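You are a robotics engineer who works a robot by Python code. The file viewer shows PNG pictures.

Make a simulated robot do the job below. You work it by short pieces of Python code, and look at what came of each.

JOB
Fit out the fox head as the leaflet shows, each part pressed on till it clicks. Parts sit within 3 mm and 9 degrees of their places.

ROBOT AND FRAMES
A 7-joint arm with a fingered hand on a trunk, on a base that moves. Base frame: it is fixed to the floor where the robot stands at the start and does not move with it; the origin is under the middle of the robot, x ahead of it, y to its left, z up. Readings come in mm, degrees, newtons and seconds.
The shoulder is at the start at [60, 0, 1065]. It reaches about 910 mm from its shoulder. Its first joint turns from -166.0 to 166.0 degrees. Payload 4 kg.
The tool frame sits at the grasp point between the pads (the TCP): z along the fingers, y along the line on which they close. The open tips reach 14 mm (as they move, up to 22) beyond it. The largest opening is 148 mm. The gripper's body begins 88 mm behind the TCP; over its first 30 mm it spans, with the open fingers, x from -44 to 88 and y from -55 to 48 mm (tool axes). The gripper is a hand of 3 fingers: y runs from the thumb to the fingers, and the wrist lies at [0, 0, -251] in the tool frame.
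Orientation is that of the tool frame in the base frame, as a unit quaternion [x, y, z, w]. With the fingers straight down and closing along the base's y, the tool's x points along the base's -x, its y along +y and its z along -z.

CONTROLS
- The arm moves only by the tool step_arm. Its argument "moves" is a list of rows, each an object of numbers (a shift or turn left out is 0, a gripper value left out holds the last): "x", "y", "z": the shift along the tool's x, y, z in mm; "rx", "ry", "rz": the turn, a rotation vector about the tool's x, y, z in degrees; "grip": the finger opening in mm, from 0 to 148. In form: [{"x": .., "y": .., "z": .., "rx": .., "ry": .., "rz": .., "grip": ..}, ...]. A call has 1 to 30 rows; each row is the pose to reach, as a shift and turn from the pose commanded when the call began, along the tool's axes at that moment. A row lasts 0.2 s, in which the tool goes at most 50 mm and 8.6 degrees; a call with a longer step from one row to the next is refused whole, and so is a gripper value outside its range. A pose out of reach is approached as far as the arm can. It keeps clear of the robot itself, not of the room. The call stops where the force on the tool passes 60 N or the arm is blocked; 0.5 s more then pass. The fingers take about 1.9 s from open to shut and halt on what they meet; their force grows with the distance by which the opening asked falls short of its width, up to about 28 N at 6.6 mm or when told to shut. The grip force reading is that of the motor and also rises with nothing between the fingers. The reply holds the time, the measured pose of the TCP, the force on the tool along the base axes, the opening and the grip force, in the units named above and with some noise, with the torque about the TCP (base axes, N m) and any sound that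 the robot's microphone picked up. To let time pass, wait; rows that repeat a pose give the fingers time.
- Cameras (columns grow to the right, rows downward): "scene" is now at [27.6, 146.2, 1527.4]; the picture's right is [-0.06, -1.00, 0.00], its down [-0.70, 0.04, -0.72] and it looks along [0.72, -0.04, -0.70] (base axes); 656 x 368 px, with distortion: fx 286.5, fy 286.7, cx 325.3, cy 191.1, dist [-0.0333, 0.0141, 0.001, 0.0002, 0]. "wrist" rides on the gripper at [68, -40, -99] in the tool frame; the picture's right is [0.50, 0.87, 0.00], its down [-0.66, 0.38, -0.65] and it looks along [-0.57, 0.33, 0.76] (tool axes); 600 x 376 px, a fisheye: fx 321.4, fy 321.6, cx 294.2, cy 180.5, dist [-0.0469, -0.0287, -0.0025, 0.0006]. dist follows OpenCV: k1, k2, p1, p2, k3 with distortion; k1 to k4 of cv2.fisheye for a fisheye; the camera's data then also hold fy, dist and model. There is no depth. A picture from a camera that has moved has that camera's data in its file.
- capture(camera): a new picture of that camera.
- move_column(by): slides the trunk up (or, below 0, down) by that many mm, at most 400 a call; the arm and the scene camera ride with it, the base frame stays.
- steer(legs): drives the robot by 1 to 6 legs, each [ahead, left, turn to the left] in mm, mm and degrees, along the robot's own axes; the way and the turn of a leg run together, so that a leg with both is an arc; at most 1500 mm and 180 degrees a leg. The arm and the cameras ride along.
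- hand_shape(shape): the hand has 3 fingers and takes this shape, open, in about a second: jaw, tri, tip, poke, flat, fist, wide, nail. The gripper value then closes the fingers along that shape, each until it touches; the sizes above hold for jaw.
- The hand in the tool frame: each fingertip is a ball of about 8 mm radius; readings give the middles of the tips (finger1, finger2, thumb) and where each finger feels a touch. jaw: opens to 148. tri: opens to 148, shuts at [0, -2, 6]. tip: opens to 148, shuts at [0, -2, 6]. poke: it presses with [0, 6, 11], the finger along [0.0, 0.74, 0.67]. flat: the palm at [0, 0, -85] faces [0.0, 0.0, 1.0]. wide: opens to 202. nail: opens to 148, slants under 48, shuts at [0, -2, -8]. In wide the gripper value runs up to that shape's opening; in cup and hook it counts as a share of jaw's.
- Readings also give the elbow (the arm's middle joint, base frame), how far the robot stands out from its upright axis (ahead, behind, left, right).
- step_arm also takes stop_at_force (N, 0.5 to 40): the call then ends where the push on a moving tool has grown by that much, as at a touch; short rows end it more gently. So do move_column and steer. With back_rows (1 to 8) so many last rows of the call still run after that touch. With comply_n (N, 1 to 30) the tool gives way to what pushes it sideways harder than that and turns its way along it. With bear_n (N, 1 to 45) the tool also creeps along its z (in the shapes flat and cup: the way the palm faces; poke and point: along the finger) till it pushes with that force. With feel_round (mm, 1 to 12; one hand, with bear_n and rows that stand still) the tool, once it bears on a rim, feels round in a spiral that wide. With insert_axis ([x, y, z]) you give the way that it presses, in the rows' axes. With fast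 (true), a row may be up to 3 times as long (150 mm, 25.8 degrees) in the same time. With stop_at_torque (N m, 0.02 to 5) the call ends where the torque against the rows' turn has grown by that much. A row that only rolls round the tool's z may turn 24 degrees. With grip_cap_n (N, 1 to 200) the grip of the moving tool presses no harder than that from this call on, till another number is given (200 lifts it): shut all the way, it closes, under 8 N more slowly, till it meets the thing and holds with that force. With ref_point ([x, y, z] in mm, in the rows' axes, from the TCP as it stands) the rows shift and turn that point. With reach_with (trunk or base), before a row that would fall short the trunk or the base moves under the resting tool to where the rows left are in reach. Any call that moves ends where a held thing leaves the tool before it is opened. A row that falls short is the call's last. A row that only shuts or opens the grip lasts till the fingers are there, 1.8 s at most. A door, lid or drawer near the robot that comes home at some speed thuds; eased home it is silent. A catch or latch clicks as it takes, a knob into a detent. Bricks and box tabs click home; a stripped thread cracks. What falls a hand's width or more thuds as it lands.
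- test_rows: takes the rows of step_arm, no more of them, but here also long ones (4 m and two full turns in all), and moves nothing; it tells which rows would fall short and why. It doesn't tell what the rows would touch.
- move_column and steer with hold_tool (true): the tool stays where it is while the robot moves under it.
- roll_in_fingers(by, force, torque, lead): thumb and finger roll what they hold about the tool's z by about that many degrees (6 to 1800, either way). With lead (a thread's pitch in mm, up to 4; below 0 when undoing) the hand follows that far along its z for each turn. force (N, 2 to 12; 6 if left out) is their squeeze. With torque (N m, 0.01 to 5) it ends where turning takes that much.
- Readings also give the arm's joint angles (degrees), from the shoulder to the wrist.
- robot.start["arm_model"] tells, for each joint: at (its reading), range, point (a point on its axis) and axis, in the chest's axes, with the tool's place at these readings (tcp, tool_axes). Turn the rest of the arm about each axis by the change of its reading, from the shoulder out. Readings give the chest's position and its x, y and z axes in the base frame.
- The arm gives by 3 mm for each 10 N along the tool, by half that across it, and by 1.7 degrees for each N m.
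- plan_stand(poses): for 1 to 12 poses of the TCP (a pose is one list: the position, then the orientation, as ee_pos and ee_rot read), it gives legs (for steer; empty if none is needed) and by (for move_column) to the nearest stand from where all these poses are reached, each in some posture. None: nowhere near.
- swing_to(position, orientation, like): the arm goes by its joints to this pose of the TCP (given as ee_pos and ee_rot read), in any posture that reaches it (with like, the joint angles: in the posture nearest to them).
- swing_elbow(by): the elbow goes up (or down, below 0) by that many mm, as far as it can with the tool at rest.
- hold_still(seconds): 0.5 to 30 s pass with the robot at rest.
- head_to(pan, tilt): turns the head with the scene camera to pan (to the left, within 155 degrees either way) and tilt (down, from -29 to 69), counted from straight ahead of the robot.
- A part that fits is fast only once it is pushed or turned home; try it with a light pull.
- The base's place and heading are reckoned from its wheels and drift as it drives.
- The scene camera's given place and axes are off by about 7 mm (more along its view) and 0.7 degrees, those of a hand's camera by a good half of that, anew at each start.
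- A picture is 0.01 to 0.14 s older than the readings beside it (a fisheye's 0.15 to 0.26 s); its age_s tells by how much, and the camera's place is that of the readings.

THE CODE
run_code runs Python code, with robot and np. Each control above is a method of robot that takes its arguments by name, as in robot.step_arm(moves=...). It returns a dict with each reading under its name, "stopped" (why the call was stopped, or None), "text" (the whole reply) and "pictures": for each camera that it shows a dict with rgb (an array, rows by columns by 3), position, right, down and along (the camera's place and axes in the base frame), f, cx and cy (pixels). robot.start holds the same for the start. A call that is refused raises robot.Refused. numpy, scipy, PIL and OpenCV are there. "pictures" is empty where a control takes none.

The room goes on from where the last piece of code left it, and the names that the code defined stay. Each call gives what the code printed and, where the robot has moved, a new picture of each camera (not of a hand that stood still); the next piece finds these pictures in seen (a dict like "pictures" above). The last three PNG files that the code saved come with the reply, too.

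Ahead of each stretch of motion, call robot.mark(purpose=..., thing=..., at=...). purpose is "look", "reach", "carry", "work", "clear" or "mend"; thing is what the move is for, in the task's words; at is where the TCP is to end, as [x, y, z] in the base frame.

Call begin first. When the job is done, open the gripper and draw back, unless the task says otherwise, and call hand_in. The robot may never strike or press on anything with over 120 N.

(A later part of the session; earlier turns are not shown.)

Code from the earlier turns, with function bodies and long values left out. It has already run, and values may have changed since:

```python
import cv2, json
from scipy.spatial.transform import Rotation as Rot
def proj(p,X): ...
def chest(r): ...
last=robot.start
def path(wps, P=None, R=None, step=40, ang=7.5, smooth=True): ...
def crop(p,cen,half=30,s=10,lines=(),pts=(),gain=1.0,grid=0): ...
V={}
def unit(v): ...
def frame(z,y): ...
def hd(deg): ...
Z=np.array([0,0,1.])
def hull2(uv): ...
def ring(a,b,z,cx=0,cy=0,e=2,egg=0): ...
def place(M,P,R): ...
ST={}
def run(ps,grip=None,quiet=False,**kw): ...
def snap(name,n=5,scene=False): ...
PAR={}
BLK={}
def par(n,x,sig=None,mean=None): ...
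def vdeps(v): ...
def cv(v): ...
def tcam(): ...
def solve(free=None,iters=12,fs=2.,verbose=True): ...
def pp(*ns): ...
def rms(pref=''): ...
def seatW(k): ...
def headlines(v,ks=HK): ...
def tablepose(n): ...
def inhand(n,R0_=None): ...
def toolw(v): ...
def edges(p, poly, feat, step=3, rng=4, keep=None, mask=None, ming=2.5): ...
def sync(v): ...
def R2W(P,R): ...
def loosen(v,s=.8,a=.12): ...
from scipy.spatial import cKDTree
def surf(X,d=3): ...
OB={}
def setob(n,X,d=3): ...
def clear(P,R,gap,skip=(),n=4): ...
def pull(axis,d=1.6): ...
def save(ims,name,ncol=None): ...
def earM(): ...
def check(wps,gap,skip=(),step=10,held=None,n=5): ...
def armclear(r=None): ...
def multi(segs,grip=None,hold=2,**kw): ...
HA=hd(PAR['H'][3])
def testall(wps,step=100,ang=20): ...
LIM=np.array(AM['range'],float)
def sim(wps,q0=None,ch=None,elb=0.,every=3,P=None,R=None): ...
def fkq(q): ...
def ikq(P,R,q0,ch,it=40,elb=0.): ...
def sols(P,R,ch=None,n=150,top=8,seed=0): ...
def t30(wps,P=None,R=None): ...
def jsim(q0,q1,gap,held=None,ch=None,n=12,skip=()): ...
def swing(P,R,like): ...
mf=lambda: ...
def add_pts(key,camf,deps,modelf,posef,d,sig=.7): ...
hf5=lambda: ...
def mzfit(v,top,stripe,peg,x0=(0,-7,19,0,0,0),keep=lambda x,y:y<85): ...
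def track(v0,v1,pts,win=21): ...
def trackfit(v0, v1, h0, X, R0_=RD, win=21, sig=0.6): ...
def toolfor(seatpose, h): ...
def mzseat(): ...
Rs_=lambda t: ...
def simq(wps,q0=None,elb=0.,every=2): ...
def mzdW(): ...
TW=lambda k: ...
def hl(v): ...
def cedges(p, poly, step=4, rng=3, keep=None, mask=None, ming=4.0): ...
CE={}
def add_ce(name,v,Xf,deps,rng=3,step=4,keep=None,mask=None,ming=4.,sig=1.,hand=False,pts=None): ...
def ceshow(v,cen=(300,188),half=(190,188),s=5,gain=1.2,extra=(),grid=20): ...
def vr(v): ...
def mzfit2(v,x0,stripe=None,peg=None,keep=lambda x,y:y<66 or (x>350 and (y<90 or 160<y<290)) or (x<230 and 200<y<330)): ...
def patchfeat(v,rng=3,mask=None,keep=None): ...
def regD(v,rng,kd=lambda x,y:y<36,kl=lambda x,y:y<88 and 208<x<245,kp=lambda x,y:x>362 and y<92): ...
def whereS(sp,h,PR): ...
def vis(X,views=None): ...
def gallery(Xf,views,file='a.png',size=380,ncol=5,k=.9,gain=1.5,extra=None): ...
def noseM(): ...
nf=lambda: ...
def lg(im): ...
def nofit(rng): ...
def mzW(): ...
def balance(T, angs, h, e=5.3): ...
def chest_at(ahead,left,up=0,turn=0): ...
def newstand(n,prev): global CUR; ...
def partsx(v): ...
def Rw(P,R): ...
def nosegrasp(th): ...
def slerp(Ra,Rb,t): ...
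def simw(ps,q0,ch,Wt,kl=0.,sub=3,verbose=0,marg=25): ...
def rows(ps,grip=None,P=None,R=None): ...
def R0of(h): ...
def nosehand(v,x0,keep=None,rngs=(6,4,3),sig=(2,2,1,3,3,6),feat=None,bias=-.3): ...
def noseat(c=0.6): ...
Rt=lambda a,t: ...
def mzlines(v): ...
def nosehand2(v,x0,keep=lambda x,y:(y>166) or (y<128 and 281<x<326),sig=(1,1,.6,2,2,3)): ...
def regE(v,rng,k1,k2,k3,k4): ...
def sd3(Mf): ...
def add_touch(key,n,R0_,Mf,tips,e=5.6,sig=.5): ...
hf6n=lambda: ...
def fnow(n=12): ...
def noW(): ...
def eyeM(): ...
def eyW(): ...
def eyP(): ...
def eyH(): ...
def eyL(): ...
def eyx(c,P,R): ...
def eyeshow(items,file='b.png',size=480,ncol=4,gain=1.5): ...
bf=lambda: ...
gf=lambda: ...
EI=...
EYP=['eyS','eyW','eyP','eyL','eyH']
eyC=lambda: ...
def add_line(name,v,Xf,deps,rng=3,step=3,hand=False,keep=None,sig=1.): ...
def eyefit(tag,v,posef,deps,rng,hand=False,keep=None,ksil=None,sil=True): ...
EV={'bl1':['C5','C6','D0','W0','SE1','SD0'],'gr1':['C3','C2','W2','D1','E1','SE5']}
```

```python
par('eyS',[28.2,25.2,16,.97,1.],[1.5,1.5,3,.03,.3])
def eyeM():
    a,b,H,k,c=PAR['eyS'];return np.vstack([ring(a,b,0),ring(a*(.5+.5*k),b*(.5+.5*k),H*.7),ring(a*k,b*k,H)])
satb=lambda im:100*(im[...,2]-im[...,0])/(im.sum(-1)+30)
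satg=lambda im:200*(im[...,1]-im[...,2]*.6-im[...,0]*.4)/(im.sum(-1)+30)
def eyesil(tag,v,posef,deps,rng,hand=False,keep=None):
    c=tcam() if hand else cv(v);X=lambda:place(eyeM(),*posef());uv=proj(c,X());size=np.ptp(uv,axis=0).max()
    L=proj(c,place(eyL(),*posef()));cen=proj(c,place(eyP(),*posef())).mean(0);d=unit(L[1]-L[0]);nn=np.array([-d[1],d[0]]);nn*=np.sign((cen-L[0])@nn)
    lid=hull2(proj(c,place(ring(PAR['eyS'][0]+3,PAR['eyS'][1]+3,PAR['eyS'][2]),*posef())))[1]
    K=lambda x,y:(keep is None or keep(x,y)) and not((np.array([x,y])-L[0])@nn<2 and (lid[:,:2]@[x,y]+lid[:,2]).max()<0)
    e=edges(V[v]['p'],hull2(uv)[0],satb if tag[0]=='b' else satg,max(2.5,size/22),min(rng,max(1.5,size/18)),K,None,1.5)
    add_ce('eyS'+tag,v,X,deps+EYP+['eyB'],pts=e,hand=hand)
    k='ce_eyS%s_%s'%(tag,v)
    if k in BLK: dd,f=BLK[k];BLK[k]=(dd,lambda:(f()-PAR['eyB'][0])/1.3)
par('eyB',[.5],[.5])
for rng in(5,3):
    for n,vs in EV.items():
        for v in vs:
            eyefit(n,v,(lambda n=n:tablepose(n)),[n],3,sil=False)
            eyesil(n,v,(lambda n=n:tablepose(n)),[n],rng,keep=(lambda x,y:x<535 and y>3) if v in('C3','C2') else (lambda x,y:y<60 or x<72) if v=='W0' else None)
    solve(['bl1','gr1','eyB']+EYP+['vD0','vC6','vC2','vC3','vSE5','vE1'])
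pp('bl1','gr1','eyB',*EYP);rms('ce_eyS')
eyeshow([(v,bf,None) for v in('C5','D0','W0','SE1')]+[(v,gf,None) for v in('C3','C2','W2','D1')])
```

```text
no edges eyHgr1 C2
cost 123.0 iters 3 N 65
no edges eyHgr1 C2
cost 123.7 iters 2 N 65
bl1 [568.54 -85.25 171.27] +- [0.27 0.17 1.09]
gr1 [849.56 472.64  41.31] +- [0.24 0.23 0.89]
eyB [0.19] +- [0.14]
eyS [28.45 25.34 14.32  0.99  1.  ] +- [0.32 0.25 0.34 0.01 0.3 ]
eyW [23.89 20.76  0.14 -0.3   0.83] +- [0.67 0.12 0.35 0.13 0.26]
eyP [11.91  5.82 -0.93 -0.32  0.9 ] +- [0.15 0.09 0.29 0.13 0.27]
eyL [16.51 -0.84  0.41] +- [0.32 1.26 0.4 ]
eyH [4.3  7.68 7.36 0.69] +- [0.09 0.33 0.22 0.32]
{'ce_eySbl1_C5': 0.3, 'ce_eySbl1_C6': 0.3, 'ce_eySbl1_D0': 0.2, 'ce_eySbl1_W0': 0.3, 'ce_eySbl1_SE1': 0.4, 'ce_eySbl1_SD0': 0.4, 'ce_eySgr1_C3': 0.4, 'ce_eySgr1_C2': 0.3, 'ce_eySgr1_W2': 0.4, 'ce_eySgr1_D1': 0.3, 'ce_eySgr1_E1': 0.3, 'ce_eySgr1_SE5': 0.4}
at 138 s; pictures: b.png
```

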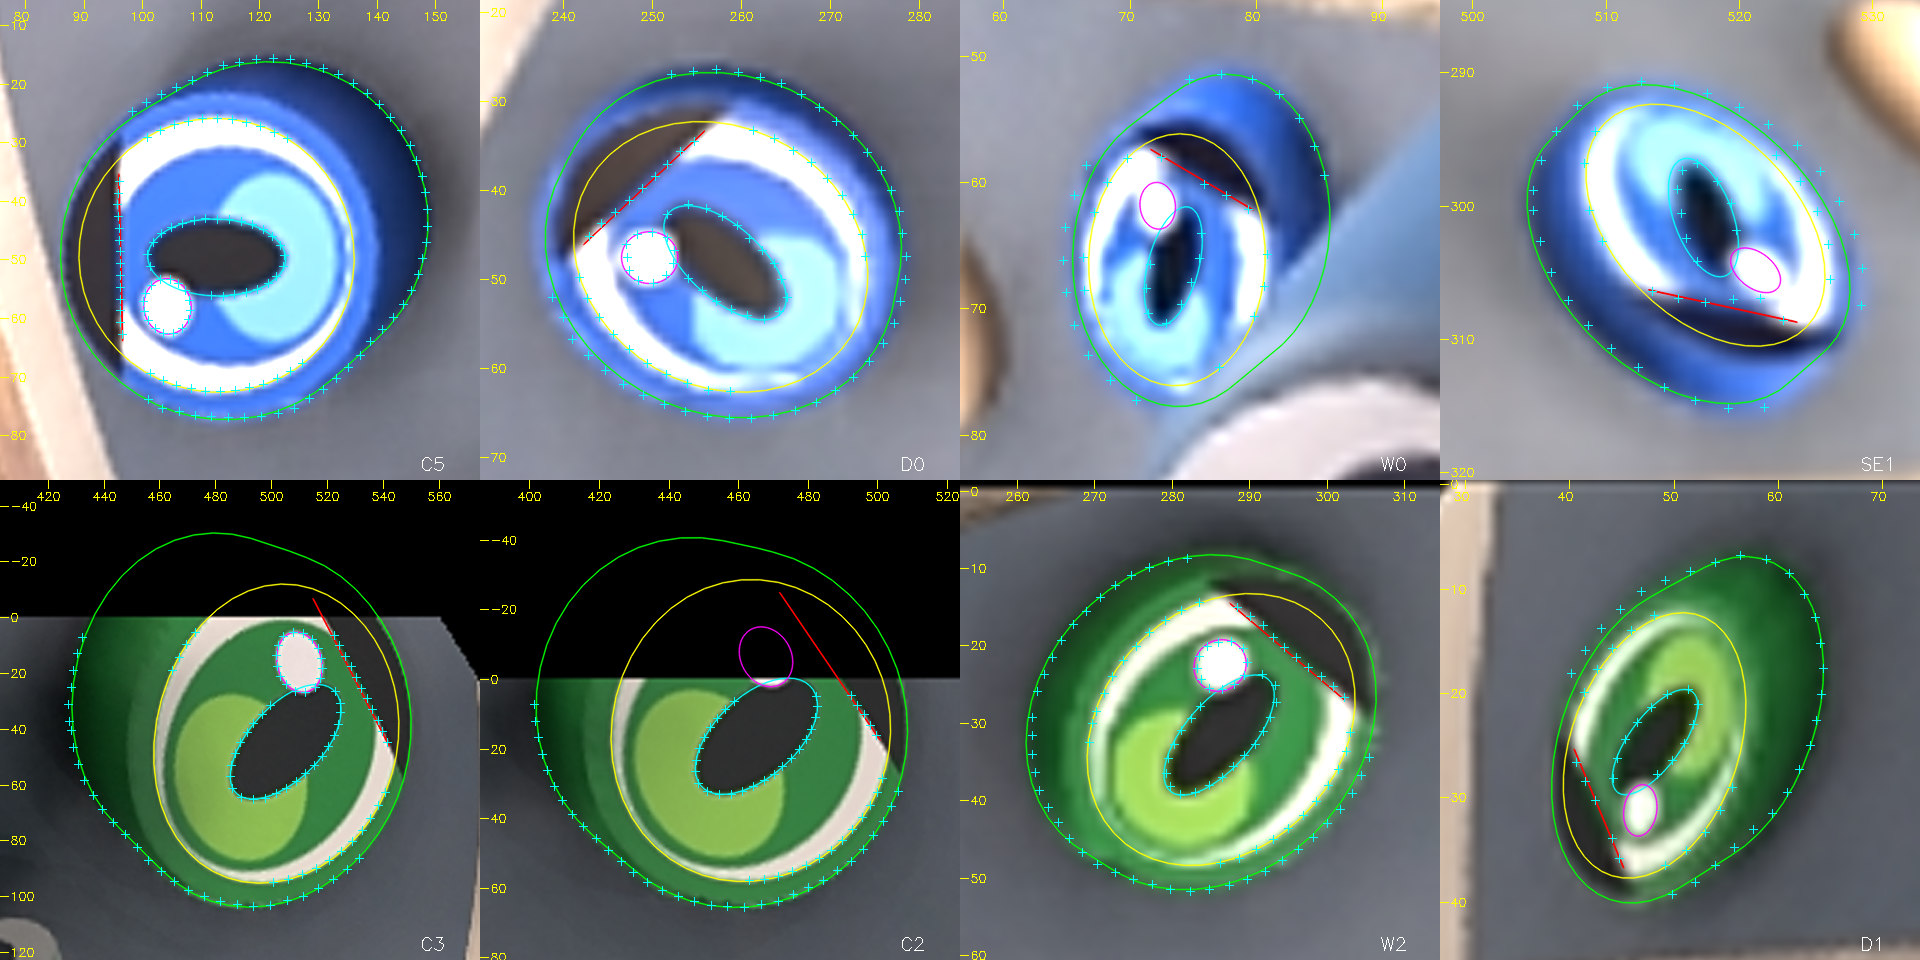

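```python
for n in('bl1','gr1'): setob(n,place(eyeM(),*tablepose(n)),2)
setob('ea2',place(earM(),*tablepose('ea2')),3)
ET=cKDTree(surf(eyeM(),.6))
def eyeseat(k,out=2.2):
    Ps,Rs=seatW(k);A=-Rs[:,2];x=Z;z=Rs[:,2];return Ps+z*out,np.array([x,np.cross(z,x),z]).T
print(seatW('eyeL'))
def grasp(T,pose,loc,h=9.5,dz=6.):
    P,R=pose;x,o=balance(T,[loc,loc+120,loc+240],h)
    Pg=P+R@[x[0],x[1],h+dz];Rg=frame(-R[:,2],R@hd(loc+180));return Pg,Rg,(Rg.T@(P-Pg),Rg.T@R),2*x[2]-12
for loc in(20,30,38,45,140,150,158,165):
    Pg,Rg,h,g=grasp(ET,bf(),loc);Pi,Ri=toolfor(eyeseat('eyeL'),h)
    print(loc,round(g),[clear(Pg,Rg,gg,('bl1',),2) for gg in(g+12,)],[clear(Pi,Ri,gg,('peg_eyeL',),3) for gg in(g,g+9)])
WT=[2,2,1.5,1.5,1,1,1]
def simshow(wps,q0=None,P=None,R=None,ch=None,every=3,step=40):
    ps=path(wps,ST['P'] if P is None else P,ST['R'] if R is None else R,step,8);o=simw(ps,last['joint angles'] if q0 is None else q0,ch or chest(last),WT,1)
    for i in list(range(len(o)-1,-1,-every))[::-1]:
        q=o[i][0];print('   ',i,np.round(ps[i][0]),np.round(q),np.round(o[i][1]),'!!' if ((q<LIM[:,0])|(q>LIM[:,1])).any() else '')
    return o[-1][0]
P0,R0_=R2W(ST['P'],ST['R'])
for loc in(35,155):
    Pg,Rg,h,g=grasp(ET,bf(),loc);Pi,Ri=toolfor(eyeseat('eyeL'),h)
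    print(loc,'turn',np.degrees(Rot.from_matrix(Rg@R0_.T).magnitude()),np.degrees(Rot.from_matrix(Rg@Ri.T).magnitude()))
    w=[(P0-HA*35,R0_),((610,-115,965),slerp(R0_,Rg,.5)),(Pg+Z*90,Rg),(Pg,Rg)]
    q=simshow([Rw(*x) for x in w])
```

```text
(array([ 780.84,  -61.32, 1017.35]), array([[ 0.  , -0.16, -0.99],
       [ 0.  ,  0.99, -0.16],
       [ 1.  ,  0.  ,  0.  ]]))
20 52 [[(0.5, 'mat', 'f10'), (10.1, 'ea2', 'f11')]] [[(3.2, 'skull', 'f20'), (10.7, 'nose', 'body'), (13.6, 'peg_brL', 'th0')], [(3.2, 'skull', 'th0'), (10.7, 'nose', 'body'), (11.1, 'peg_brL', 'th0')]]
30 52 [[(0.5, 'mat', 'f10'), (9.2, 'ea2', 'f11')]] [[(3.2, 'skull', 'th0'), (10.7, 'nose', 'body'), (12.7, 'muzzle', 'f20')], [(3.2, 'skull', 'th0'), (10.7, 'nose', 'body'), (12.9, 'muzzle', 'f20')]]
38 52 [[(0.5, 'mat', 'f10'), (10.1, 'ea2', 'f11')]] [[(3.2, 'skull', 'f20'), (7.2, 'muzzle', 'f20'), (10.1, 'nose', 'body')], [(3.2, 'skull', 'th0'), (6.8, 'muzzle', 'f20'), (10.1, 'nose', 'body')]]
45 52 [[(0.5, 'mat', 'f10'), (12.2, 'ea2', 'f11')]] [[(2.4, 'muzzle', 'f20'), (3.2, 'skull', 'f20'), (9.3, 'nose', 'body')], [(1.5, 'muzzle', 'f20'), (3.2, 'skull', 'th0'), (9.3, 'nose', 'body')]]
140 52 [[(0.5, 'mat', 'f10'), (10.1, 'ea2', 'f21')]] [[(3.2, 'skull', 'th0'), (10.7, 'nose', 'body'), (13.6, 'peg_brL', 'f10')], [(3.2, 'skull', 'f10'), (10.7, 'nose', 'body'), (11.1, 'peg_brL', 'f10')]]
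150 52 [[(0.5, 'mat', 'f10'), (9.2, 'ea2', 'f21')]] [[(3.2, 'skull', 'f10'), (10.7, 'nose', 'body'), (12.7, 'muzzle', 'th0')], [(3.2, 'skull', 'f10'), (10.7, 'nose', 'body'), (12.9, 'muzzle', 'th0')]]
158 52 [[(0.5, 'mat', 'f10'), (10.1, 'ea2', 'f21')]] [[(3.2, 'skull', 'th0'), (7.2, 'muzzle', 'th0'), (10.1, 'nose', 'body')], [(3.2, 'skull', 'f10'), (6.8, 'muzzle', 'th0'), (10.1, 'nose', 'body')]]
165 52 [[(0.5, 'mat', 'f10'), (12.2, 'ea2', 'f21')]] [[(2.4, 'muzzle', 'th0'), (3.2, 'skull', 'th0'), (9.3, 'nose', 'body')], [(1.5, 'muzzle', 'th0'), (3.2, 'skull', 'f10'), (9.3, 'nose', 'body')]]
35 turn 106.8740017998117 167.40431582971777
    1 [ 646. -127.  966.] [ -60.  -62. -128.  115. -101.  -41.  -59.] [ 168.  -65. 1207.] 
    4 [ 627. -121.  965.] [ -56.  -47. -121.  125.  -88.  -22.  -48.] [ 172.  -16. 1284.] 
    7 [ 609. -114.  962.] [ -67.  -27. -128.  125. -115.  -15.    6.] [ 238.   59. 1357.] 
    10 [ 591. -102.  941.] [ -97.  -19. -155.  119. -164.  -24.   76.] [ 306.  101. 1374.] !!
    13 [573. -89. 917.] [-109.  -26. -160.  108. -190.  -44.  114.] [ 345.   81. 1355.] !!
    16 [569. -86. 824.] [-111.  -38. -161.  108. -199.  -37.  124.] [ 380.   34. 1310.] !!
155 turn 103.32470272836001 167.40431582971777
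    1 [ 646. -127.  966.] [ -63.  -62. -130.  109. -113.  -46.  -54.] [ 182.  -70. 1205.] 
    4 [ 627. -121.  965.] [ -66.  -49. -132.  105. -134.  -46.  -37.] [ 210.  -37. 1268.] 
    7 [ 609. -113.  962.] [ -73.  -39. -135.  102. -155.  -48.  -22.] [ 245.   -4. 1310.] 
    10 [ 591. -101.  941.] [ -84.  -33. -140.  102. -175.  -48.  -11.] [ 285.   24. 1332.] !!
    13 [573. -89. 916.] [ -97.  -31. -146.  104. -196.  -50.    3.] [ 327.   48. 1341.] !!
    16 [569. -86. 824.] [-105.  -40. -154.  108. -207.  -39.   11.] [ 365.   19. 1305.] !!
at 138 s; pictures: none, as the robot has not moved
```

```python
Pg,Rg,hB,gB=grasp(ET,bf(),30);Pi,Ri=toolfor(eyeseat('eyeL'),hB)
Pb_=P0-HA*45+Z*10
q1=simw(path([Rw(Pb_,R0_)],ST['P'],ST['R'],10,8),last['joint angles'],chest(last),WT,1)[-1][0];print(q1)
PB=Pg+[0,-8,75]
for like in([-80,-45,-125,108,-45,57,-40],[-90,-38,-135,108,-35,50,-45]):
    q2=ikq(*Rw(PB,Rg),like,chest(last))[0];print(q2)
    jsim(q1,q2,60,n=9)
held=place(surf(eyeM(),4),*hB)
print('to seat')
Rm1=slerp(Rg,Ri,.5);print(Rm1[:,2])
q=simshow([Rw(*x) for x in[(Pg+Z*90,Rg),((630,-80,985),Rm1),(Pi-HA*100+Z*10,slerp(Rg,Ri,.9)),(Pi-HA*30,Ri),(Pi,Ri)]],q0=ikq(*Rw(Pg,Rg),q2,chest(last))[0],P=Rw(Pg,Rg)[0],R=Rw(Pg,Rg)[1])
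```

```text
[ -60.95  -64.95 -129.41  110.62 -106.62  -49.    -58.54]
[ -83.77  -42.4  -123.01  104.53  -42.25   57.24  -33.56]
0.0 [ 643. -131.  976.] z [0.99 0.15 0.01] [ 170.  -74. 1188.] (29.3, 'tuft', 'cam') (135, 'tuft', 'fore') None
0.12 [ 663. -164.  950.] z [ 0.98  0.02 -0.17] [ 188.  -72. 1204.] (13.2, 'tuft', 'cam') (132, 'tuft', 'fore') None
0.25 [ 672. -189.  926.] z [ 0.93 -0.09 -0.36] [ 205.  -67. 1219.] (7.7, 'tuft', 'cam') (134, 'tuft', 'fore') None
0.38 [ 669. -204.  904.] z [ 0.83 -0.17 -0.53] [ 222.  -61. 1234.] (13.7, 'tuft', 'cam') (142, 'tuft', 'fore') None
0.5 [ 658. -207.  888.] z [ 0.7  -0.21 -0.68] [ 238.  -54. 1248.] (12.8, 'tuft', 'th1') (155, 'tuft', 'fore') None
0.62 [ 641. -196.  877.] z [ 0.54 -0.21 -0.81] [ 254.  -45. 1262.] (-2.3, 'tuft', 'th0') (151, 'nose', 'fore') None
0.75 [ 619. -173.  875.] z [ 0.36 -0.18 -0.91] [ 268.  -34. 1276.] (4.2, 'tuft', 'th0') (145, 'nose', 'fore') None
0.88 [ 594. -138.  881.] z [ 0.18 -0.1  -0.98] [ 282.  -22. 1289.] (41.1, 'bl1', 'f10') (146, 'nose', 'fore') None
1.0 [569. -94. 899.] z [-0.  0. -1.] [ 294.   -9. 1301.] (35.1, 'ea2', 'f11') (152, 'nose', 'fore') None
[ -91.13  -36.59 -134.75  104.53  -32.21   52.56  -41.06]
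0.0 [ 643. -131.  976.] z [0.99 0.15 0.01] [ 170.  -74. 1188.] (29.3, 'tuft', 'cam') (135, 'tuft', 'fore') None
0.12 [ 663. -165.  945.] z [ 0.98  0.02 -0.18] [ 193.  -71. 1207.] (10.6, 'tuft', 'cam') (131, 'tuft', 'fore') None
0.25 [ 669. -191.  917.] z [ 0.92 -0.1  -0.38] [ 214.  -65. 1225.] (4.1, 'tuft', 'cam') (132, 'tuft', 'fore') None
0.38 [ 664. -208.  894.] z [ 0.81 -0.19 -0.55] [ 235.  -57. 1243.] (10.6, 'tuft', 'cam') (139, 'tuft', 'fore') None
0.5 [ 651. -212.  877.] z [ 0.67 -0.23 -0.71] [ 255.  -46. 1260.] (3.2, 'tuft', 'th0') (151, 'tuft', 'fore') None
0.62 [ 632. -202.  869.] z [ 0.5  -0.24 -0.83] [ 273.  -33. 1277.] (-9.1, 'tuft', 'th0') (149, 'nose', 'fore') None
0.75 [ 610. -178.  869.] z [ 0.33 -0.2  -0.92] [ 290.  -18. 1292.] (-2.3, 'tuft', 'th0') (143, 'nose', 'fore') None
0.88 [ 589. -142.  879.] z [ 0.16 -0.11 -0.98] [ 304.   -1. 1307.] (37.7, 'bl1', 'f10') (144, 'nose', 'fore') None
1.0 [569. -94. 899.] z [-0.  0. -1.] [ 316.   18. 1321.] (35.1, 'ea2', 'f11') (152, 'nose', 'fore') None
to seat
[ 0.44  0.71 -0.55]
    2 [573. -86. 918.] [ -89.  -38. -131.  101.  -29.   58.  -39.] [ 309.   13. 1318.] 
    5 [591. -84. 939.] [ -87.  -46. -129.   87.  -16.   72.  -33.] [ 308.  -22. 1284.] 
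    8 [608. -82. 959.] [ -85.  -53. -128.   78.   -5.   79.  -23.] [ 301.  -48. 1251.] 
    11 [626. -80. 980.] [ -81.  -58. -127.   77.    8.   80.  -11.] [ 282.  -64. 1228.] 
    14 [640. -79. 996.] [ -75.  -60. -126.   83.   21.   73.   -2.] [ 250.  -72. 1218.] 
    17 [ 652.  -79. 1011.] [ -68.  -60. -124.   95.   36.   61.    3.] [ 212.  -70. 1216.] 
    20 [ 670.  -77. 1025.] [ -62.  -61. -120.  109.   57.   46.    0.] [ 180.  -66. 1211.] 
    23 [ 764.  -63. 1017.] [ -70.  -71. -113.  112.   92.   28.  -23.] [ 224.  -93. 1161.]
at 138 s; pictures: none, as the robot has not moved
```

```python
def via(Ra,Rb,t,zdir):
    R=slerp(Ra,Rb,t);z=R[:,2];zd=unit(np.array(zdir,float));ax=np.cross(z,zd)
    return Rot.from_rotvec(unit(ax)*np.arctan2(np.linalg.norm(ax),z@zd)).as_matrix()@R
print(slerp(R0_,Rg,.5)[:,2])
for zd in((.7,-.25,-.65),(.62,-.4,-.66),(.6,-.55,-.6)):
    w=[(P0-HA*38+Z*6,R0_),((625,-135,965),via(R0_,Rg,.5,zd)),(PB,Rg),(Pg,Rg)]
    print(zd);q=simshow([Rw(*x) for x in w],every=2);check([Rw(*x) for x in w[:3]],55,skip=('nose','muzzle'));t30([Rw(*x) for x in w])
```

```text
[ 0.72 -0.14 -0.68]
(0.7, -0.25, -0.65)
    0 [ 659. -128.  970.] [ -63.  -67. -129.  110. -105.  -47.  -60.] [ 180.  -80. 1178.] 
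    2 [ 643. -131.  970.] [ -58.  -58. -125.  120.  -92.  -34.  -61.] [ 162.  -53. 1227.] 
    4 [ 636. -133.  968.] [ -57.  -49. -120.  126.  -72.  -22.  -65.] [ 172.  -23. 1275.] 
    6 [ 629. -134.  966.] [ -61.  -37. -120.  127.  -53.  -11.  -64.] [ 206.   17. 1324.] 
    8 [ 618. -129.  956.] [ -66.  -30. -121.  125.  -43.    3.  -58.] [ 235.   44. 1348.] 
    10 [ 601. -118.  937.] [ -73.  -29. -123.  120.  -39.   20.  -52.] [ 257.   47. 1350.] 
    12 [ 585. -106.  918.] [ -81.  -33. -126.  113.  -38.   37.  -44.] [ 280.   32. 1338.] 
    14 [571. -95. 892.] [ -88.  -40. -130.  105.  -38.   53.  -37.] [ 308.    3. 1310.] 
    16 [569. -86. 824.] [ -91.  -47. -134.  108.  -47.   47.  -30.] [ 323.  -23. 1278.] 
41 [(22.9, 'jaw', 'f10', 0), (23.9, 'toothL', 'f10', 0), (24.5, 'tuft', 'cam', 1), (33.6, 'peg_thL', 'f10', 0), (35.8, 'ea2', 'f11', 40)]
30 every row is in reach
(0.62, -0.4, -0.66)
    0 [ 659. -128.  970.] [ -63.  -67. -129.  110. -105.  -47.  -60.] [ 179.  -80. 1179.] 
    2 [ 643. -131.  970.] [ -57.  -58. -124.  122.  -86.  -33.  -68.] [ 159.  -53. 1225.] 
    4 [ 637. -132.  968.] [ -58.  -47. -121.  129.  -54.  -25.  -82.] [ 181.  -19. 1283.] 
    6 [ 630. -134.  966.] [ -67.  -32. -125.  131.  -26.  -20.  -87.] [ 234.   35. 1342.] 
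    8 [ 621. -131.  960.] [ -85.  -20. -139.  129.    0.   -8.  -94.] [ 285.   90. 1372.] 
    10 [ 604. -120.  940.] [-110.  -18. -165.  122.    3.   11.  -85.] [ 326.  118. 1377.] !!
    12 [ 587. -107.  920.] [-112.  -22. -164.  114.   -9.   29.  -66.] [ 342.  100. 1365.] !!
    14 [572. -95. 893.] [-109.  -31. -159.  105.  -15.   46.  -55.] [ 357.   59. 1338.] !!
    16 [569. -86. 824.] [-107.  -39. -155.  108.  -25.   39.  -46.] [ 368.   23. 1306.] !!
42 [(22.9, 'jaw', 'f10', 0), (23.9, 'toothL', 'f10', 0), (24.5, 'tuft', 'cam', 1), (33.6, 'peg_thL', 'f10', 0), (35.8, 'ea2', 'f11', 41)]
30 every row is in reach
(0.6, -0.55, -0.6)
    1 [ 646. -130.  971.] [ -59.  -63. -126.  117.  -96.  -40.  -66.] [ 162.  -66. 1200.] 
    3 [ 640. -132.  969.] [ -57.  -55. -122.  128.  -63.  -31.  -86.] [ 162.  -43. 1244.] 
    5 [ 634. -133.  967.] [ -63.  -41. -124.  134.  -28.  -33.  -98.] [ 209.   -2. 1308.] 
    7 [ 628. -134.  966.] [ -75.  -28. -128.  135.    4.  -30. -107.] [ 261.   51. 1353.] 
    9 [ 617. -129.  955.] [ -88.  -20. -137.  131.   40.  -17. -127.] [ 293.   93. 1373.] 
    11 [ 601. -118.  937.] [ -95.  -20. -144.  124.  123.  -15. -203.] [ 307.   97. 1372.] !!
    13 [ 585. -106.  918.] [ -85.  -30. -129.  115.  135.  -37. -214.] [ 293.   44. 1346.] !!
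    15 [571. -95. 892.] [ -85.  -42. -125.  105.  138.  -55. -214.] [ 298.   -8. 1301.] !!
    17 [569. -86. 824.] [ -86.  -51. -126.  108.  126.  -51. -205.] [ 306.  -41. 1260.] !!
44 [(22.9, 'jaw', 'f10', 0), (23.9, 'toothL', 'f10', 0), (24.5, 'tuft', 'cam', 1), (33.6, 'peg_thL', 'f10', 0), (35.8, 'ea2', 'f11', 43)]
30 would fall short: row 20, 21, 22, 23, 24, 25, 26, 27, 28, 29, 30 (row 20: joint 7 at its end (1 is at the shoulder); short by 6.0 mm and 5.0 degrees; another posture of the arm reaches the last pose; with reach_with the robot looks for a place from which the rows are in reach)
at 138 s; pictures: scene, wrist
```

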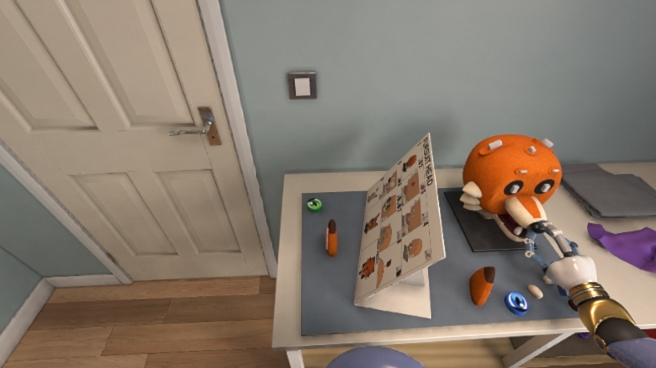

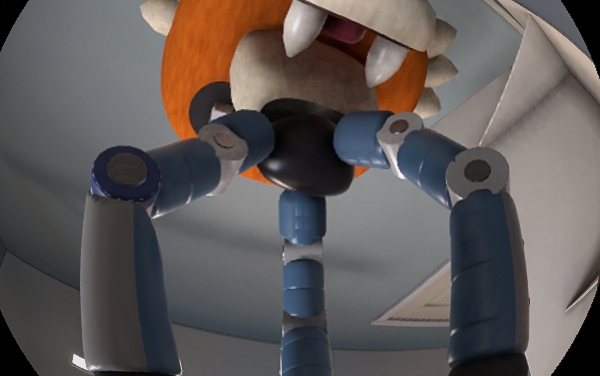

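```python
P0,R0_=R2W(ST['P'],ST['R'])
PB=Pg+[0,-3,50]
ps=[(ST['P'],ST['R'])]+path([Rw(P0-HA*24+Z*2,R0_)],ST['P'],ST['R'],12,8,False)
ps+=path([Rw(*x) for x in[(P0-HA*40+Z*8,slerp(R0_,Rg,.03)),((625,-135,965),via(R0_,Rg,.5,(.7,-.25,-.65))),(Pg+[2,-8,80],slerp(R0_,Rg,.96)),(PB,Rg)]],*ps[-1],25,8);ps+=[ps[-1]]*2
g=[45]*3+list(np.linspace(47,66,len(ps)-6))+[66]*3;print(len(ps))
d=toolw('E10')[0]-P0
cl=[clear(R2W(p,r)[0]+d*(i<4),r,gg,(),1)[0] for i,((p,r),gg) in enumerate(zip(ps,g))];print(cl)
print(np.round(simw(ps,last['joint angles'],chest(last),WT,1)[-1][0]))
t=robot.test_rows(moves=rows(ps,g,ST['P'],ST['R']))['text'];print(t)
assert t.startswith('every') and min(cl)[0]>2
robot.mark(purpose='clear',thing='nose',at=(P0-HA*24).tolist())
r=run(ps[:3],g[:3],quiet=True);assert not r['stopped']
robot.mark(purpose='reach',thing='blue eye',at=Pg.tolist())
r=run(ps[3:],g[3:]);armclear()
snap('F1',6,scene=True);loosen('F1',2.5,.2)
eyeshow([('F1',bf,None)],size=700,ncol=1)
```

```text
21
[(4.6, 'nose', 'th0'), (7.3, 'nose', 'th0'), (11.4, 'nose', 'th0'), (17.6, 'nose', 'f10'), (24.3, 'nose', 'f10'), (30.8, 'nose', 'f10'), (31.7, 'nose', 'f20'), (30.6, 'nose', 'f20'), (29.6, 'nose', 'f20'), (28.9, 'nose', 'f20'), (28.5, 'nose', 'f20'), (28.7, 'nose', 'f20'), (32.2, 'nose', 'f20'), (39.0, 'nose', 'f20'), (47.0, 'nose', 'f21'), (45.5, 'ea2', 'f11'), (39.7, 'ea2', 'f11'), (31.4, 'ea2', 'f11'), (21.9, 'ea2', 'f11'), (21.9, 'ea2', 'f11'), (21.9, 'ea2', 'f11')]
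[ -87.  -42. -128.  106.  -42.   52.  -33.]
every row is in reach
fingertips at the last pose, as now bent (base frame): [[572.0, -70.0, 870.0], [584.0, -104.0, 870.0], [547.0, -98.0, 870.0]]
{'stopped': None, 'ee_pos': [567.0, -90.3, 873.0], 'ee_rot': [0.564, 0.826, -0.001, 0.002], 'ft_force': [-0.5, 0.1, 0.6], 'ft_torque': [0.01, 0.0, -0.01], 'finger_gap': 66.5, 'gripper_force': 0.0, 'joint angles': [-86.1, -42.9, -127.0, 106.4, -43.0, 52.9, -32.8], 'elbow': [299.1, -11.8, 1299.3]}
['mean force: [-0.48, -0.21, -0.34]', "joints allow a turn about the tool's z of: [210.0, -160.0]"]
err [-2.26 -0.6  -0.27] [-0.18 -0.18  0.17] tips [[35.3, 20.8, 5.8], [-35.2, 20.6, 5.7], [0.3, -41.0, 6.2]]
elbow [ 302.26  -10.08 1298.03] [(135, 'nose', 'fore'), (146, 'muzzle', 'fore')]
at 143 s; pictures: scene, wrist, b.png
```

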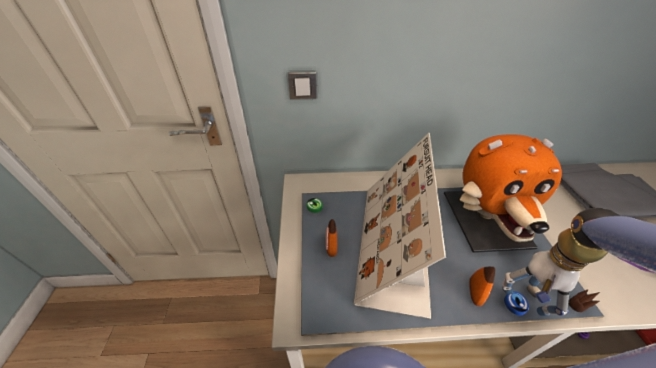

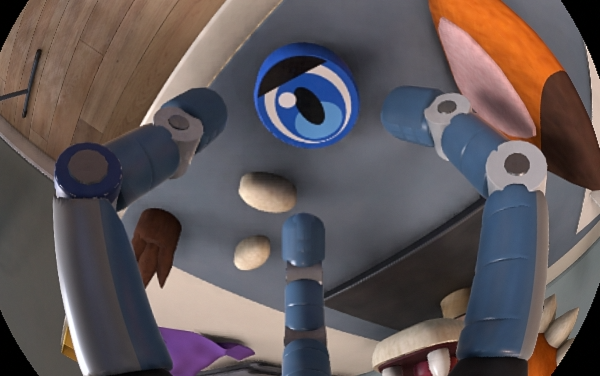

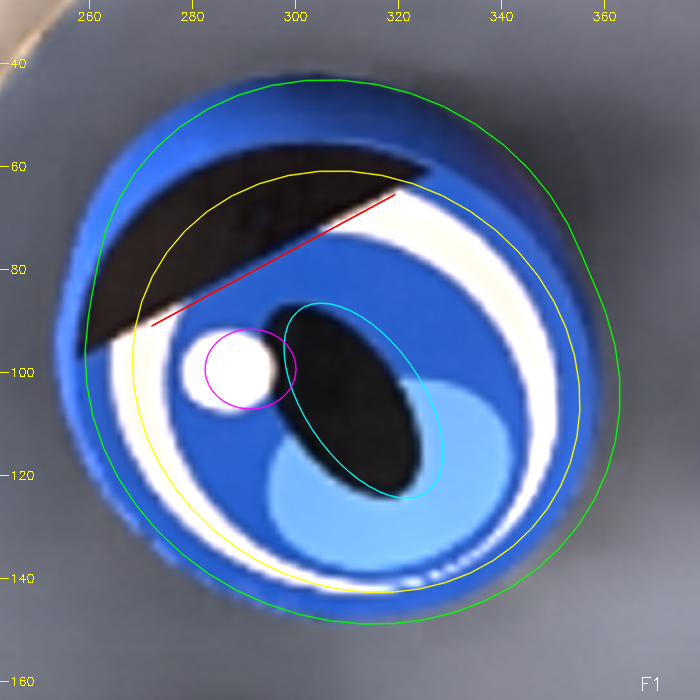

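```python
par('eyS',[28.45,25.34,14.3,.97,1.],[1.5,1.5,3,.03,.02])
def eyeM():
    a,b,H,k,c=PAR['eyS'];return np.vstack([ring(a,b,0),ring(a*c,b*c,H*.65),ring(a*k,b*k,H)])
add_pts('eyc',lambda:cv('F1'),vdeps('F1'),eyC,bf,{0:(308.5,105.5),1:(286.7,99.5)},1.);solve(['vF1'],verbose=False);del BLK['eyc']
for rng in(3,3):
    eyefit('bl1','F1',bf,['bl1'],rng,sil=False);eyesil('bl1','F1',bf,['bl1'],rng)
    solve(['bl1','gr1','eyB']+EYP+['vD0','vC6','vC2','vC3','vSE5','vE1','vF1'])
pp('bl1','gr1','vF1',*EYP);vr('F1')
sync('F1')
ET=cKDTree(surf(eyeM(),.6));setob('bl1',place(eyeM(),*bf()),2)
Pg,Rg,hB,gB=grasp(ET,bf(),30,h=9.8)
w=[Rw(Pg+Z*9,Rg)];w2=[Rw(Pg,Rg)]
assert check(w+w2,64,step=4)>0
r=multi([(w,20),(w2,4)],grip=64,hold=2)
snap('F2',6);loosen('F2',2.5,.2);PAR['vF2'][:]=PAR['vF1']*.5
for rng in(7,5,3):
    eyefit('bl1','F2',bf,['bl1'],rng,sil=False);eyesil('bl1','F2',bf,['bl1'],rng);solve(['vF2'],verbose=False)
P3,R3=toolw('F2');print('in hand',R3.T@(bf()[0]-P3),'wanted',hB[0]);pp('vF2');vr('F2')
eyeshow([('F1',bf,None),('F2',bf,None)],size=700,ncol=2)
```

```text
cost 139.0 iters 3 N 71
cost 139.5 iters 2 N 71
bl1 [568.26 -85.25 171.81] +- [0.21 0.15 0.82]
gr1 [849.8  472.81  41.81] +- [0.19 0.17 0.83]
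vF1 [ 1.94 -0.18 -0.48 -0.1   0.05  0.03] +- [0.58 0.59 0.61 0.19 0.19 0.19]
eyS [28.75 25.66 14.24  0.99  1.01] +- [0.22 0.21 0.34 0.01 0.01]
eyW [23.88 20.78 -0.15 -0.29  0.87] +- [0.51 0.1  0.23 0.1  0.25]
eyP [11.94  5.84 -1.19 -0.28  0.94] +- [0.13 0.08 0.17 0.11 0.25]
eyL [15.97 -0.07  0.91] +- [0.15 0.99 0.29]
eyH [4.32 7.41 7.34 0.81] +- [0.07 0.19 0.17 0.28]
{'ce_eyWbl1_F1': 0.1, 'ce_eyPbl1_F1': 0.1, 'ce_eyHbl1_F1': 0.1, 'ce_eyLbl1_F1': 0.2, 'ce_eySbl1_F1': 0.4}
13 [(0.8, 'mat', 'f10', 12), (3.5, 'bl1', 'f20', 12), (9.3, 'ea2', 'f11', 12), (14.1, 'br1', 'f20', 12), (66.6, 'nose', 'f22', 0)]
{'stopped': None, 'ee_pos': [569.2, -88.9, 824.3], 'ee_rot': [0.565, 0.825, -0.001, 0.001], 'ft_force': [-0.4, 0.6, 5.2], 'ft_torque': [0.06, -0.1, 0.02], 'finger_gap': 64.4, 'gripper_force': 0.0, 'joint angles': [-87.8, -49.6, -128.7, 107.1, -51.2, 50.0, -26.8], 'elbow': [311.1, -35.7, 1265.3]}
['mean force: [-0.02, 0.34, 3.77]', 'touch: [[34.7, 20.2, 14.4], [-33.8, 19.6, 15.0], -]', "joints allow a turn about the tool's z of: [210.0, -160.0]"]
err [ 0.06 -2.03  0.06] [-0.13  0.08 -0.42] tips [[34.2, 20.1, 6.7], [-34.1, 20.3, 5.8], [0.3, -39.3, 4.6]]
in hand [ 1.31 -0.23 15.7 ] wanted [ 1.2   0.69 15.8 ]
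vF2 [ 2.27 -0.8  -0.4  -0.05  0.03 -0.05] +- [0.39 0.36 0.24 0.17 0.18 0.18]
{'ce_eyWbl1_F2': 0.2, 'ce_eyPbl1_F2': 0.1, 'ce_eyHbl1_F2': 0.3, 'ce_eyLbl1_F2': 0.2, 'ce_eySbl1_F2': 0.6}
at 145 s; pictures: scene, wrist, b.png
```

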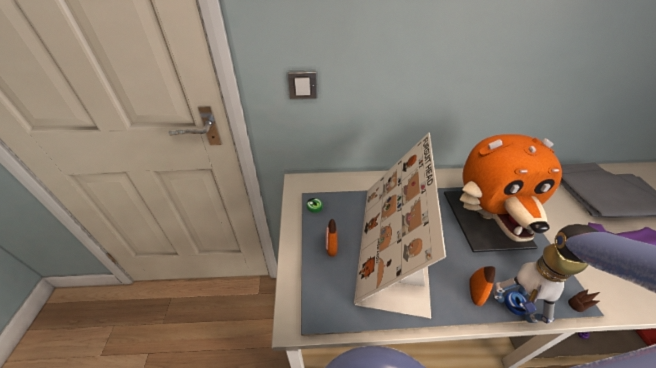

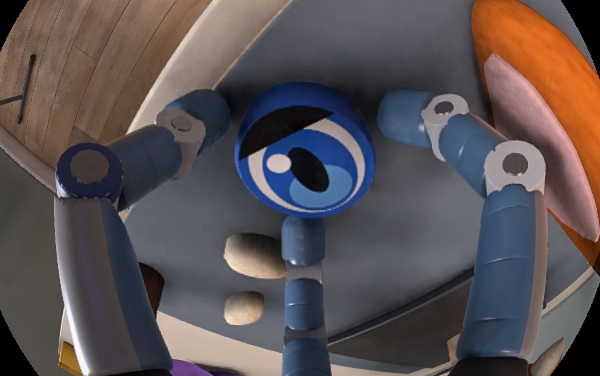

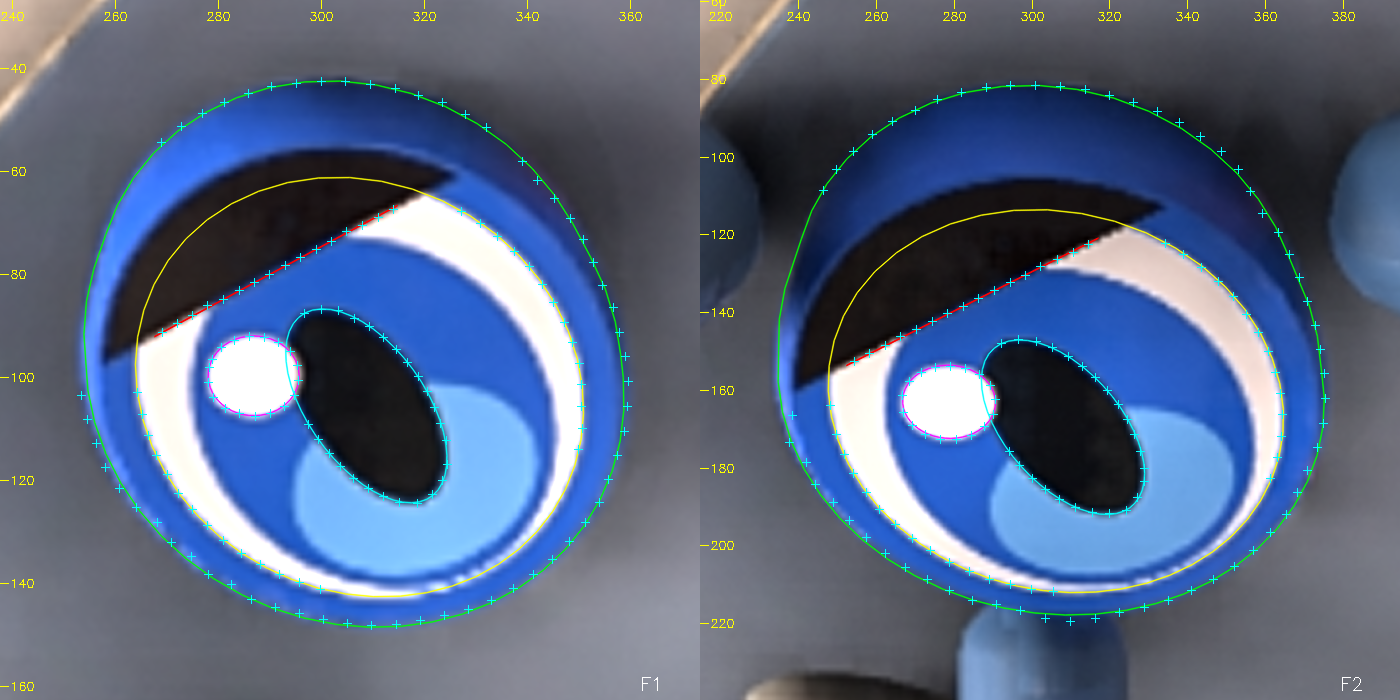

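```python
P2=ST['P']+[0,0,1.7]+ST['R']@[0,-.7,0];R2=ST['R']
r=run([(P2,R2)]*4,[62,59,35,35],grip_cap_n=10)
print(r['touch'])
snap('F3',6)
RB0=hB[1].copy()
def eyehand(tag,v,x0,R0_,keep=None,rngs=(6,4,3),sig=(2,2,1,2,2,4),ksil=lambda x,y:y>168):
    n='h'+v;par(n,x0,sig);hf=lambda:inhand(n,R0_)
    for rng in rngs:
        eyefit(tag,v,hf,[n],rng,hand=True,sil=False,keep=keep);eyesil(tag,v,hf,[n],rng,hand=True,keep=ksil);solve([n],verbose=False)
    pp(n);vr(v);return hf
hf=eyehand('bl','F3',[1.3,.4,16.5,0,0,0],RB0,ksil=lambda x,y:(y>168 and not 280<x<330) or (y<100 and 270<x<335))
eyeshow([('F3',hf,tcam)],size=800,ncol=1)
```

```text
{'stopped': None, 'ee_pos': [567.0, -89.0, 824.6], 'ee_rot': [0.564, 0.826, -0.003, -0.001], 'ft_force': [-0.4, 0.5, 0.2], 'ft_torque': [-0.02, 0.01, -0.01], 'finger_gap': 54.2, 'gripper_force': 9.9, 'joint angles': [-87.6, -49.3, -128.6, 107.2, -51.1, 50.1, -26.9], 'elbow': [313.0, -29.8, 1265.9]}
['mean force: [0.14, -0.5, 0.23]', 'touch: [[24.3, 13.0, 4.7], [-21.9, 12.2, 4.7], [1.2, -27.8, 5.2]]', "joints allow a turn about the tool's z of: [210.0, -160.0]"]
err [-0.88 -1.71 -0.96] [-0.24  0.3  -0.41] tips [[28.0, 16.3, 5.0], [-26.8, 15.3, 5.6], [0.5, -33.7, 5.2]]
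[[24.3, 13.0, 4.7], [-21.9, 12.2, 4.7], [1.2, -27.8, 5.2]]
hF3 [ 0.79 -0.75 15.04 -0.14  0.53 -1.15] +- [0.25 0.18 0.28 0.4  0.43 0.5 ]
{'ce_eyWbl_F3': 0.2, 'ce_eyPbl_F3': 0.1, 'ce_eyHbl_F3': 0.3, 'ce_eyLbl_F3': 0.1, 'ce_eySbl_F3': 0.5}
at 146 s; pictures: scene, wrist, b.png
```

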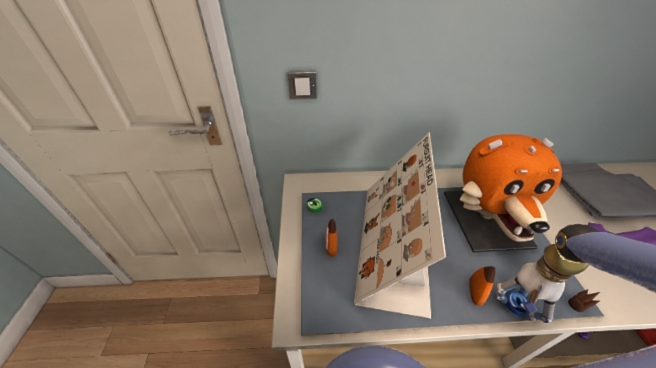

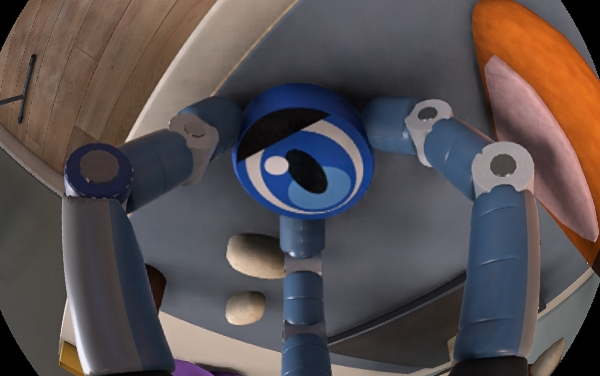

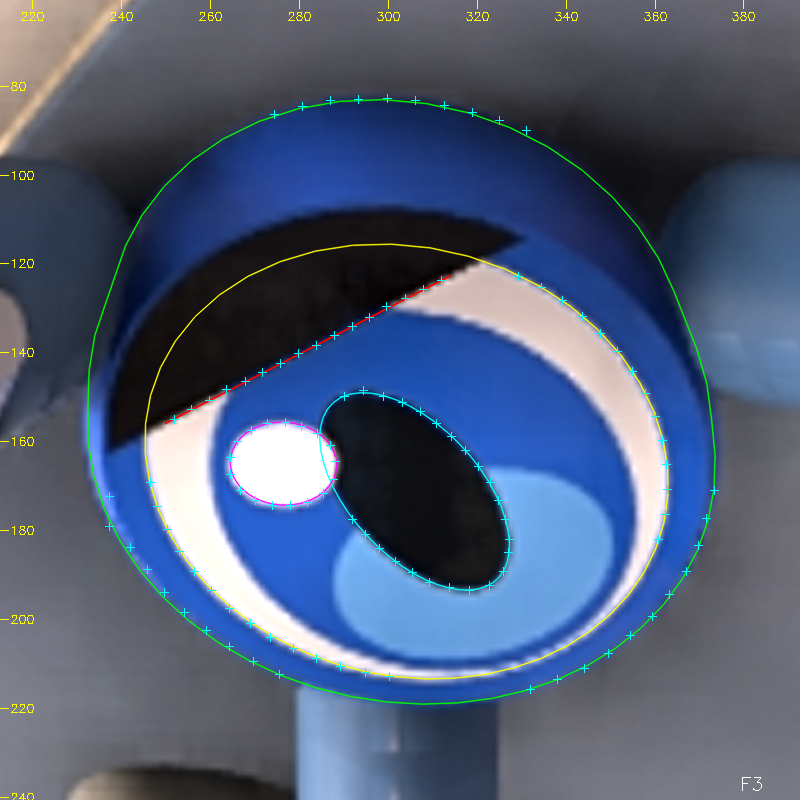

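```python
del OB['bl1']
hB=hf();held=place(surf(eyeM(),4),*hB)
Pi,Ri=toolfor(eyeseat('eyeL'),hB);P0,R0_=R2W(ST['P'],ST['R'])
wa=[Rw(P0+[0,-1,22],R0_)]
wb=[Rw(*x) for x in[(P0+[3,-10,85],slerp(R0_,Ri,.04)),((622,-85,985),slerp(R0_,Ri,.5)),(Pi-HA*95+Z*12,slerp(R0_,Ri,.88)),(Pi-HA*25+Z*1,Ri)]]
assert check(wb,54,held=held,n=7,skip=())>-1
ps=path(wa,ST['P'],ST['R'],11,8,False);ps+=path(wb,*ps[-1],35,8.2);ps+=[ps[-1]]*2;print(len(ps))
o=simw(ps,last['joint angles'],chest(last),WT,1);print(np.round(o[-1][0]),np.round(o[-1][1]))
t=robot.test_rows(moves=rows(ps,None,ST['P'],ST['R']))['text'];print(t);assert t.startswith('every') and len(ps)<=30
robot.mark(purpose='carry',thing='blue eye',at=Pi.tolist())
r=run(ps);print(r['touch']);armclear()
snap('F4',6,scene=True);loosen('F4',3,.25)
def nolines(v): return [hull2(proj(cv(v),place(noseM(),*noW())))[0]]
save([crop(V['F4']['p'],(300,188),(300,188),3.2,mzlines('F4')[:1]+nolines('F4')+headlines('F4',['eyeL','eyeR','brL','brR','tuft'])+eyx(tcam(),*hB),grid=20,gain=1.3)],'a.png',1)
```

```text
63 [(9.6, 'Hmuzzle', 'held', 62), (11.7, 'mat', 'f20', 0), (15.1, 'muzzle', 'f20', 62), (15.7, 'ea2', 'f11', 0), (18.0, 'Hpeg_eyeL', 'held', 62), (18.8, 'br1', 'f20', 0), (24.8, 'Hnose', 'held', 45)]
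27
[ -66.  -71. -113.  114.   87.   28.  -17.] [ 202.  -90. 1163.]
every row is in reach
fingertips at the last pose, as now bent (base frame): [[751.0, -101.0, 1017.0], [742.0, -54.0, 990.0], [743.0, -54.0, 1047.0]]
{'stopped': None, 'ee_pos': [742.8, -70.9, 1015.0], 'ee_rot': [0.639, -0.308, 0.575, -0.409], 'ft_force': [0.7, 0.3, -0.6], 'ft_torque': [-0.02, 0.0, 0.01], 'finger_gap': 52.2, 'gripper_force': 10.1, 'joint angles': [-63.1, -82.0, -104.1, 113.1, 71.6, 16.7, -9.3], 'elbow': [179.4, -100.1, 1106.9]}
['mean force: [0.72, -0.25, -0.27]', 'touch: [[24.5, 13.0, 4.7], [-20.7, 13.4, 4.4], [1.9, -28.1, 5.1]]', "joints allow a turn about the tool's z of: [180.0, -160.0]"]
err [ 2.27 -2.85 -1.89] [-0.02  0.24  0.15] tips [[28.0, 16.3, 5.0], [-26.8, 15.3, 5.6], [0.0, -32.9, 5.0]]
[[24.5, 13.0, 4.7], [-20.7, 13.4, 4.4], [1.9, -28.1, 5.1]]
elbow [ 183.64  -97.95 1106.29] [(120, 'ea2', 'fore'), (133, 'nose', 'fore')]
at 152 s; pictures: scene, wrist, a.png
```

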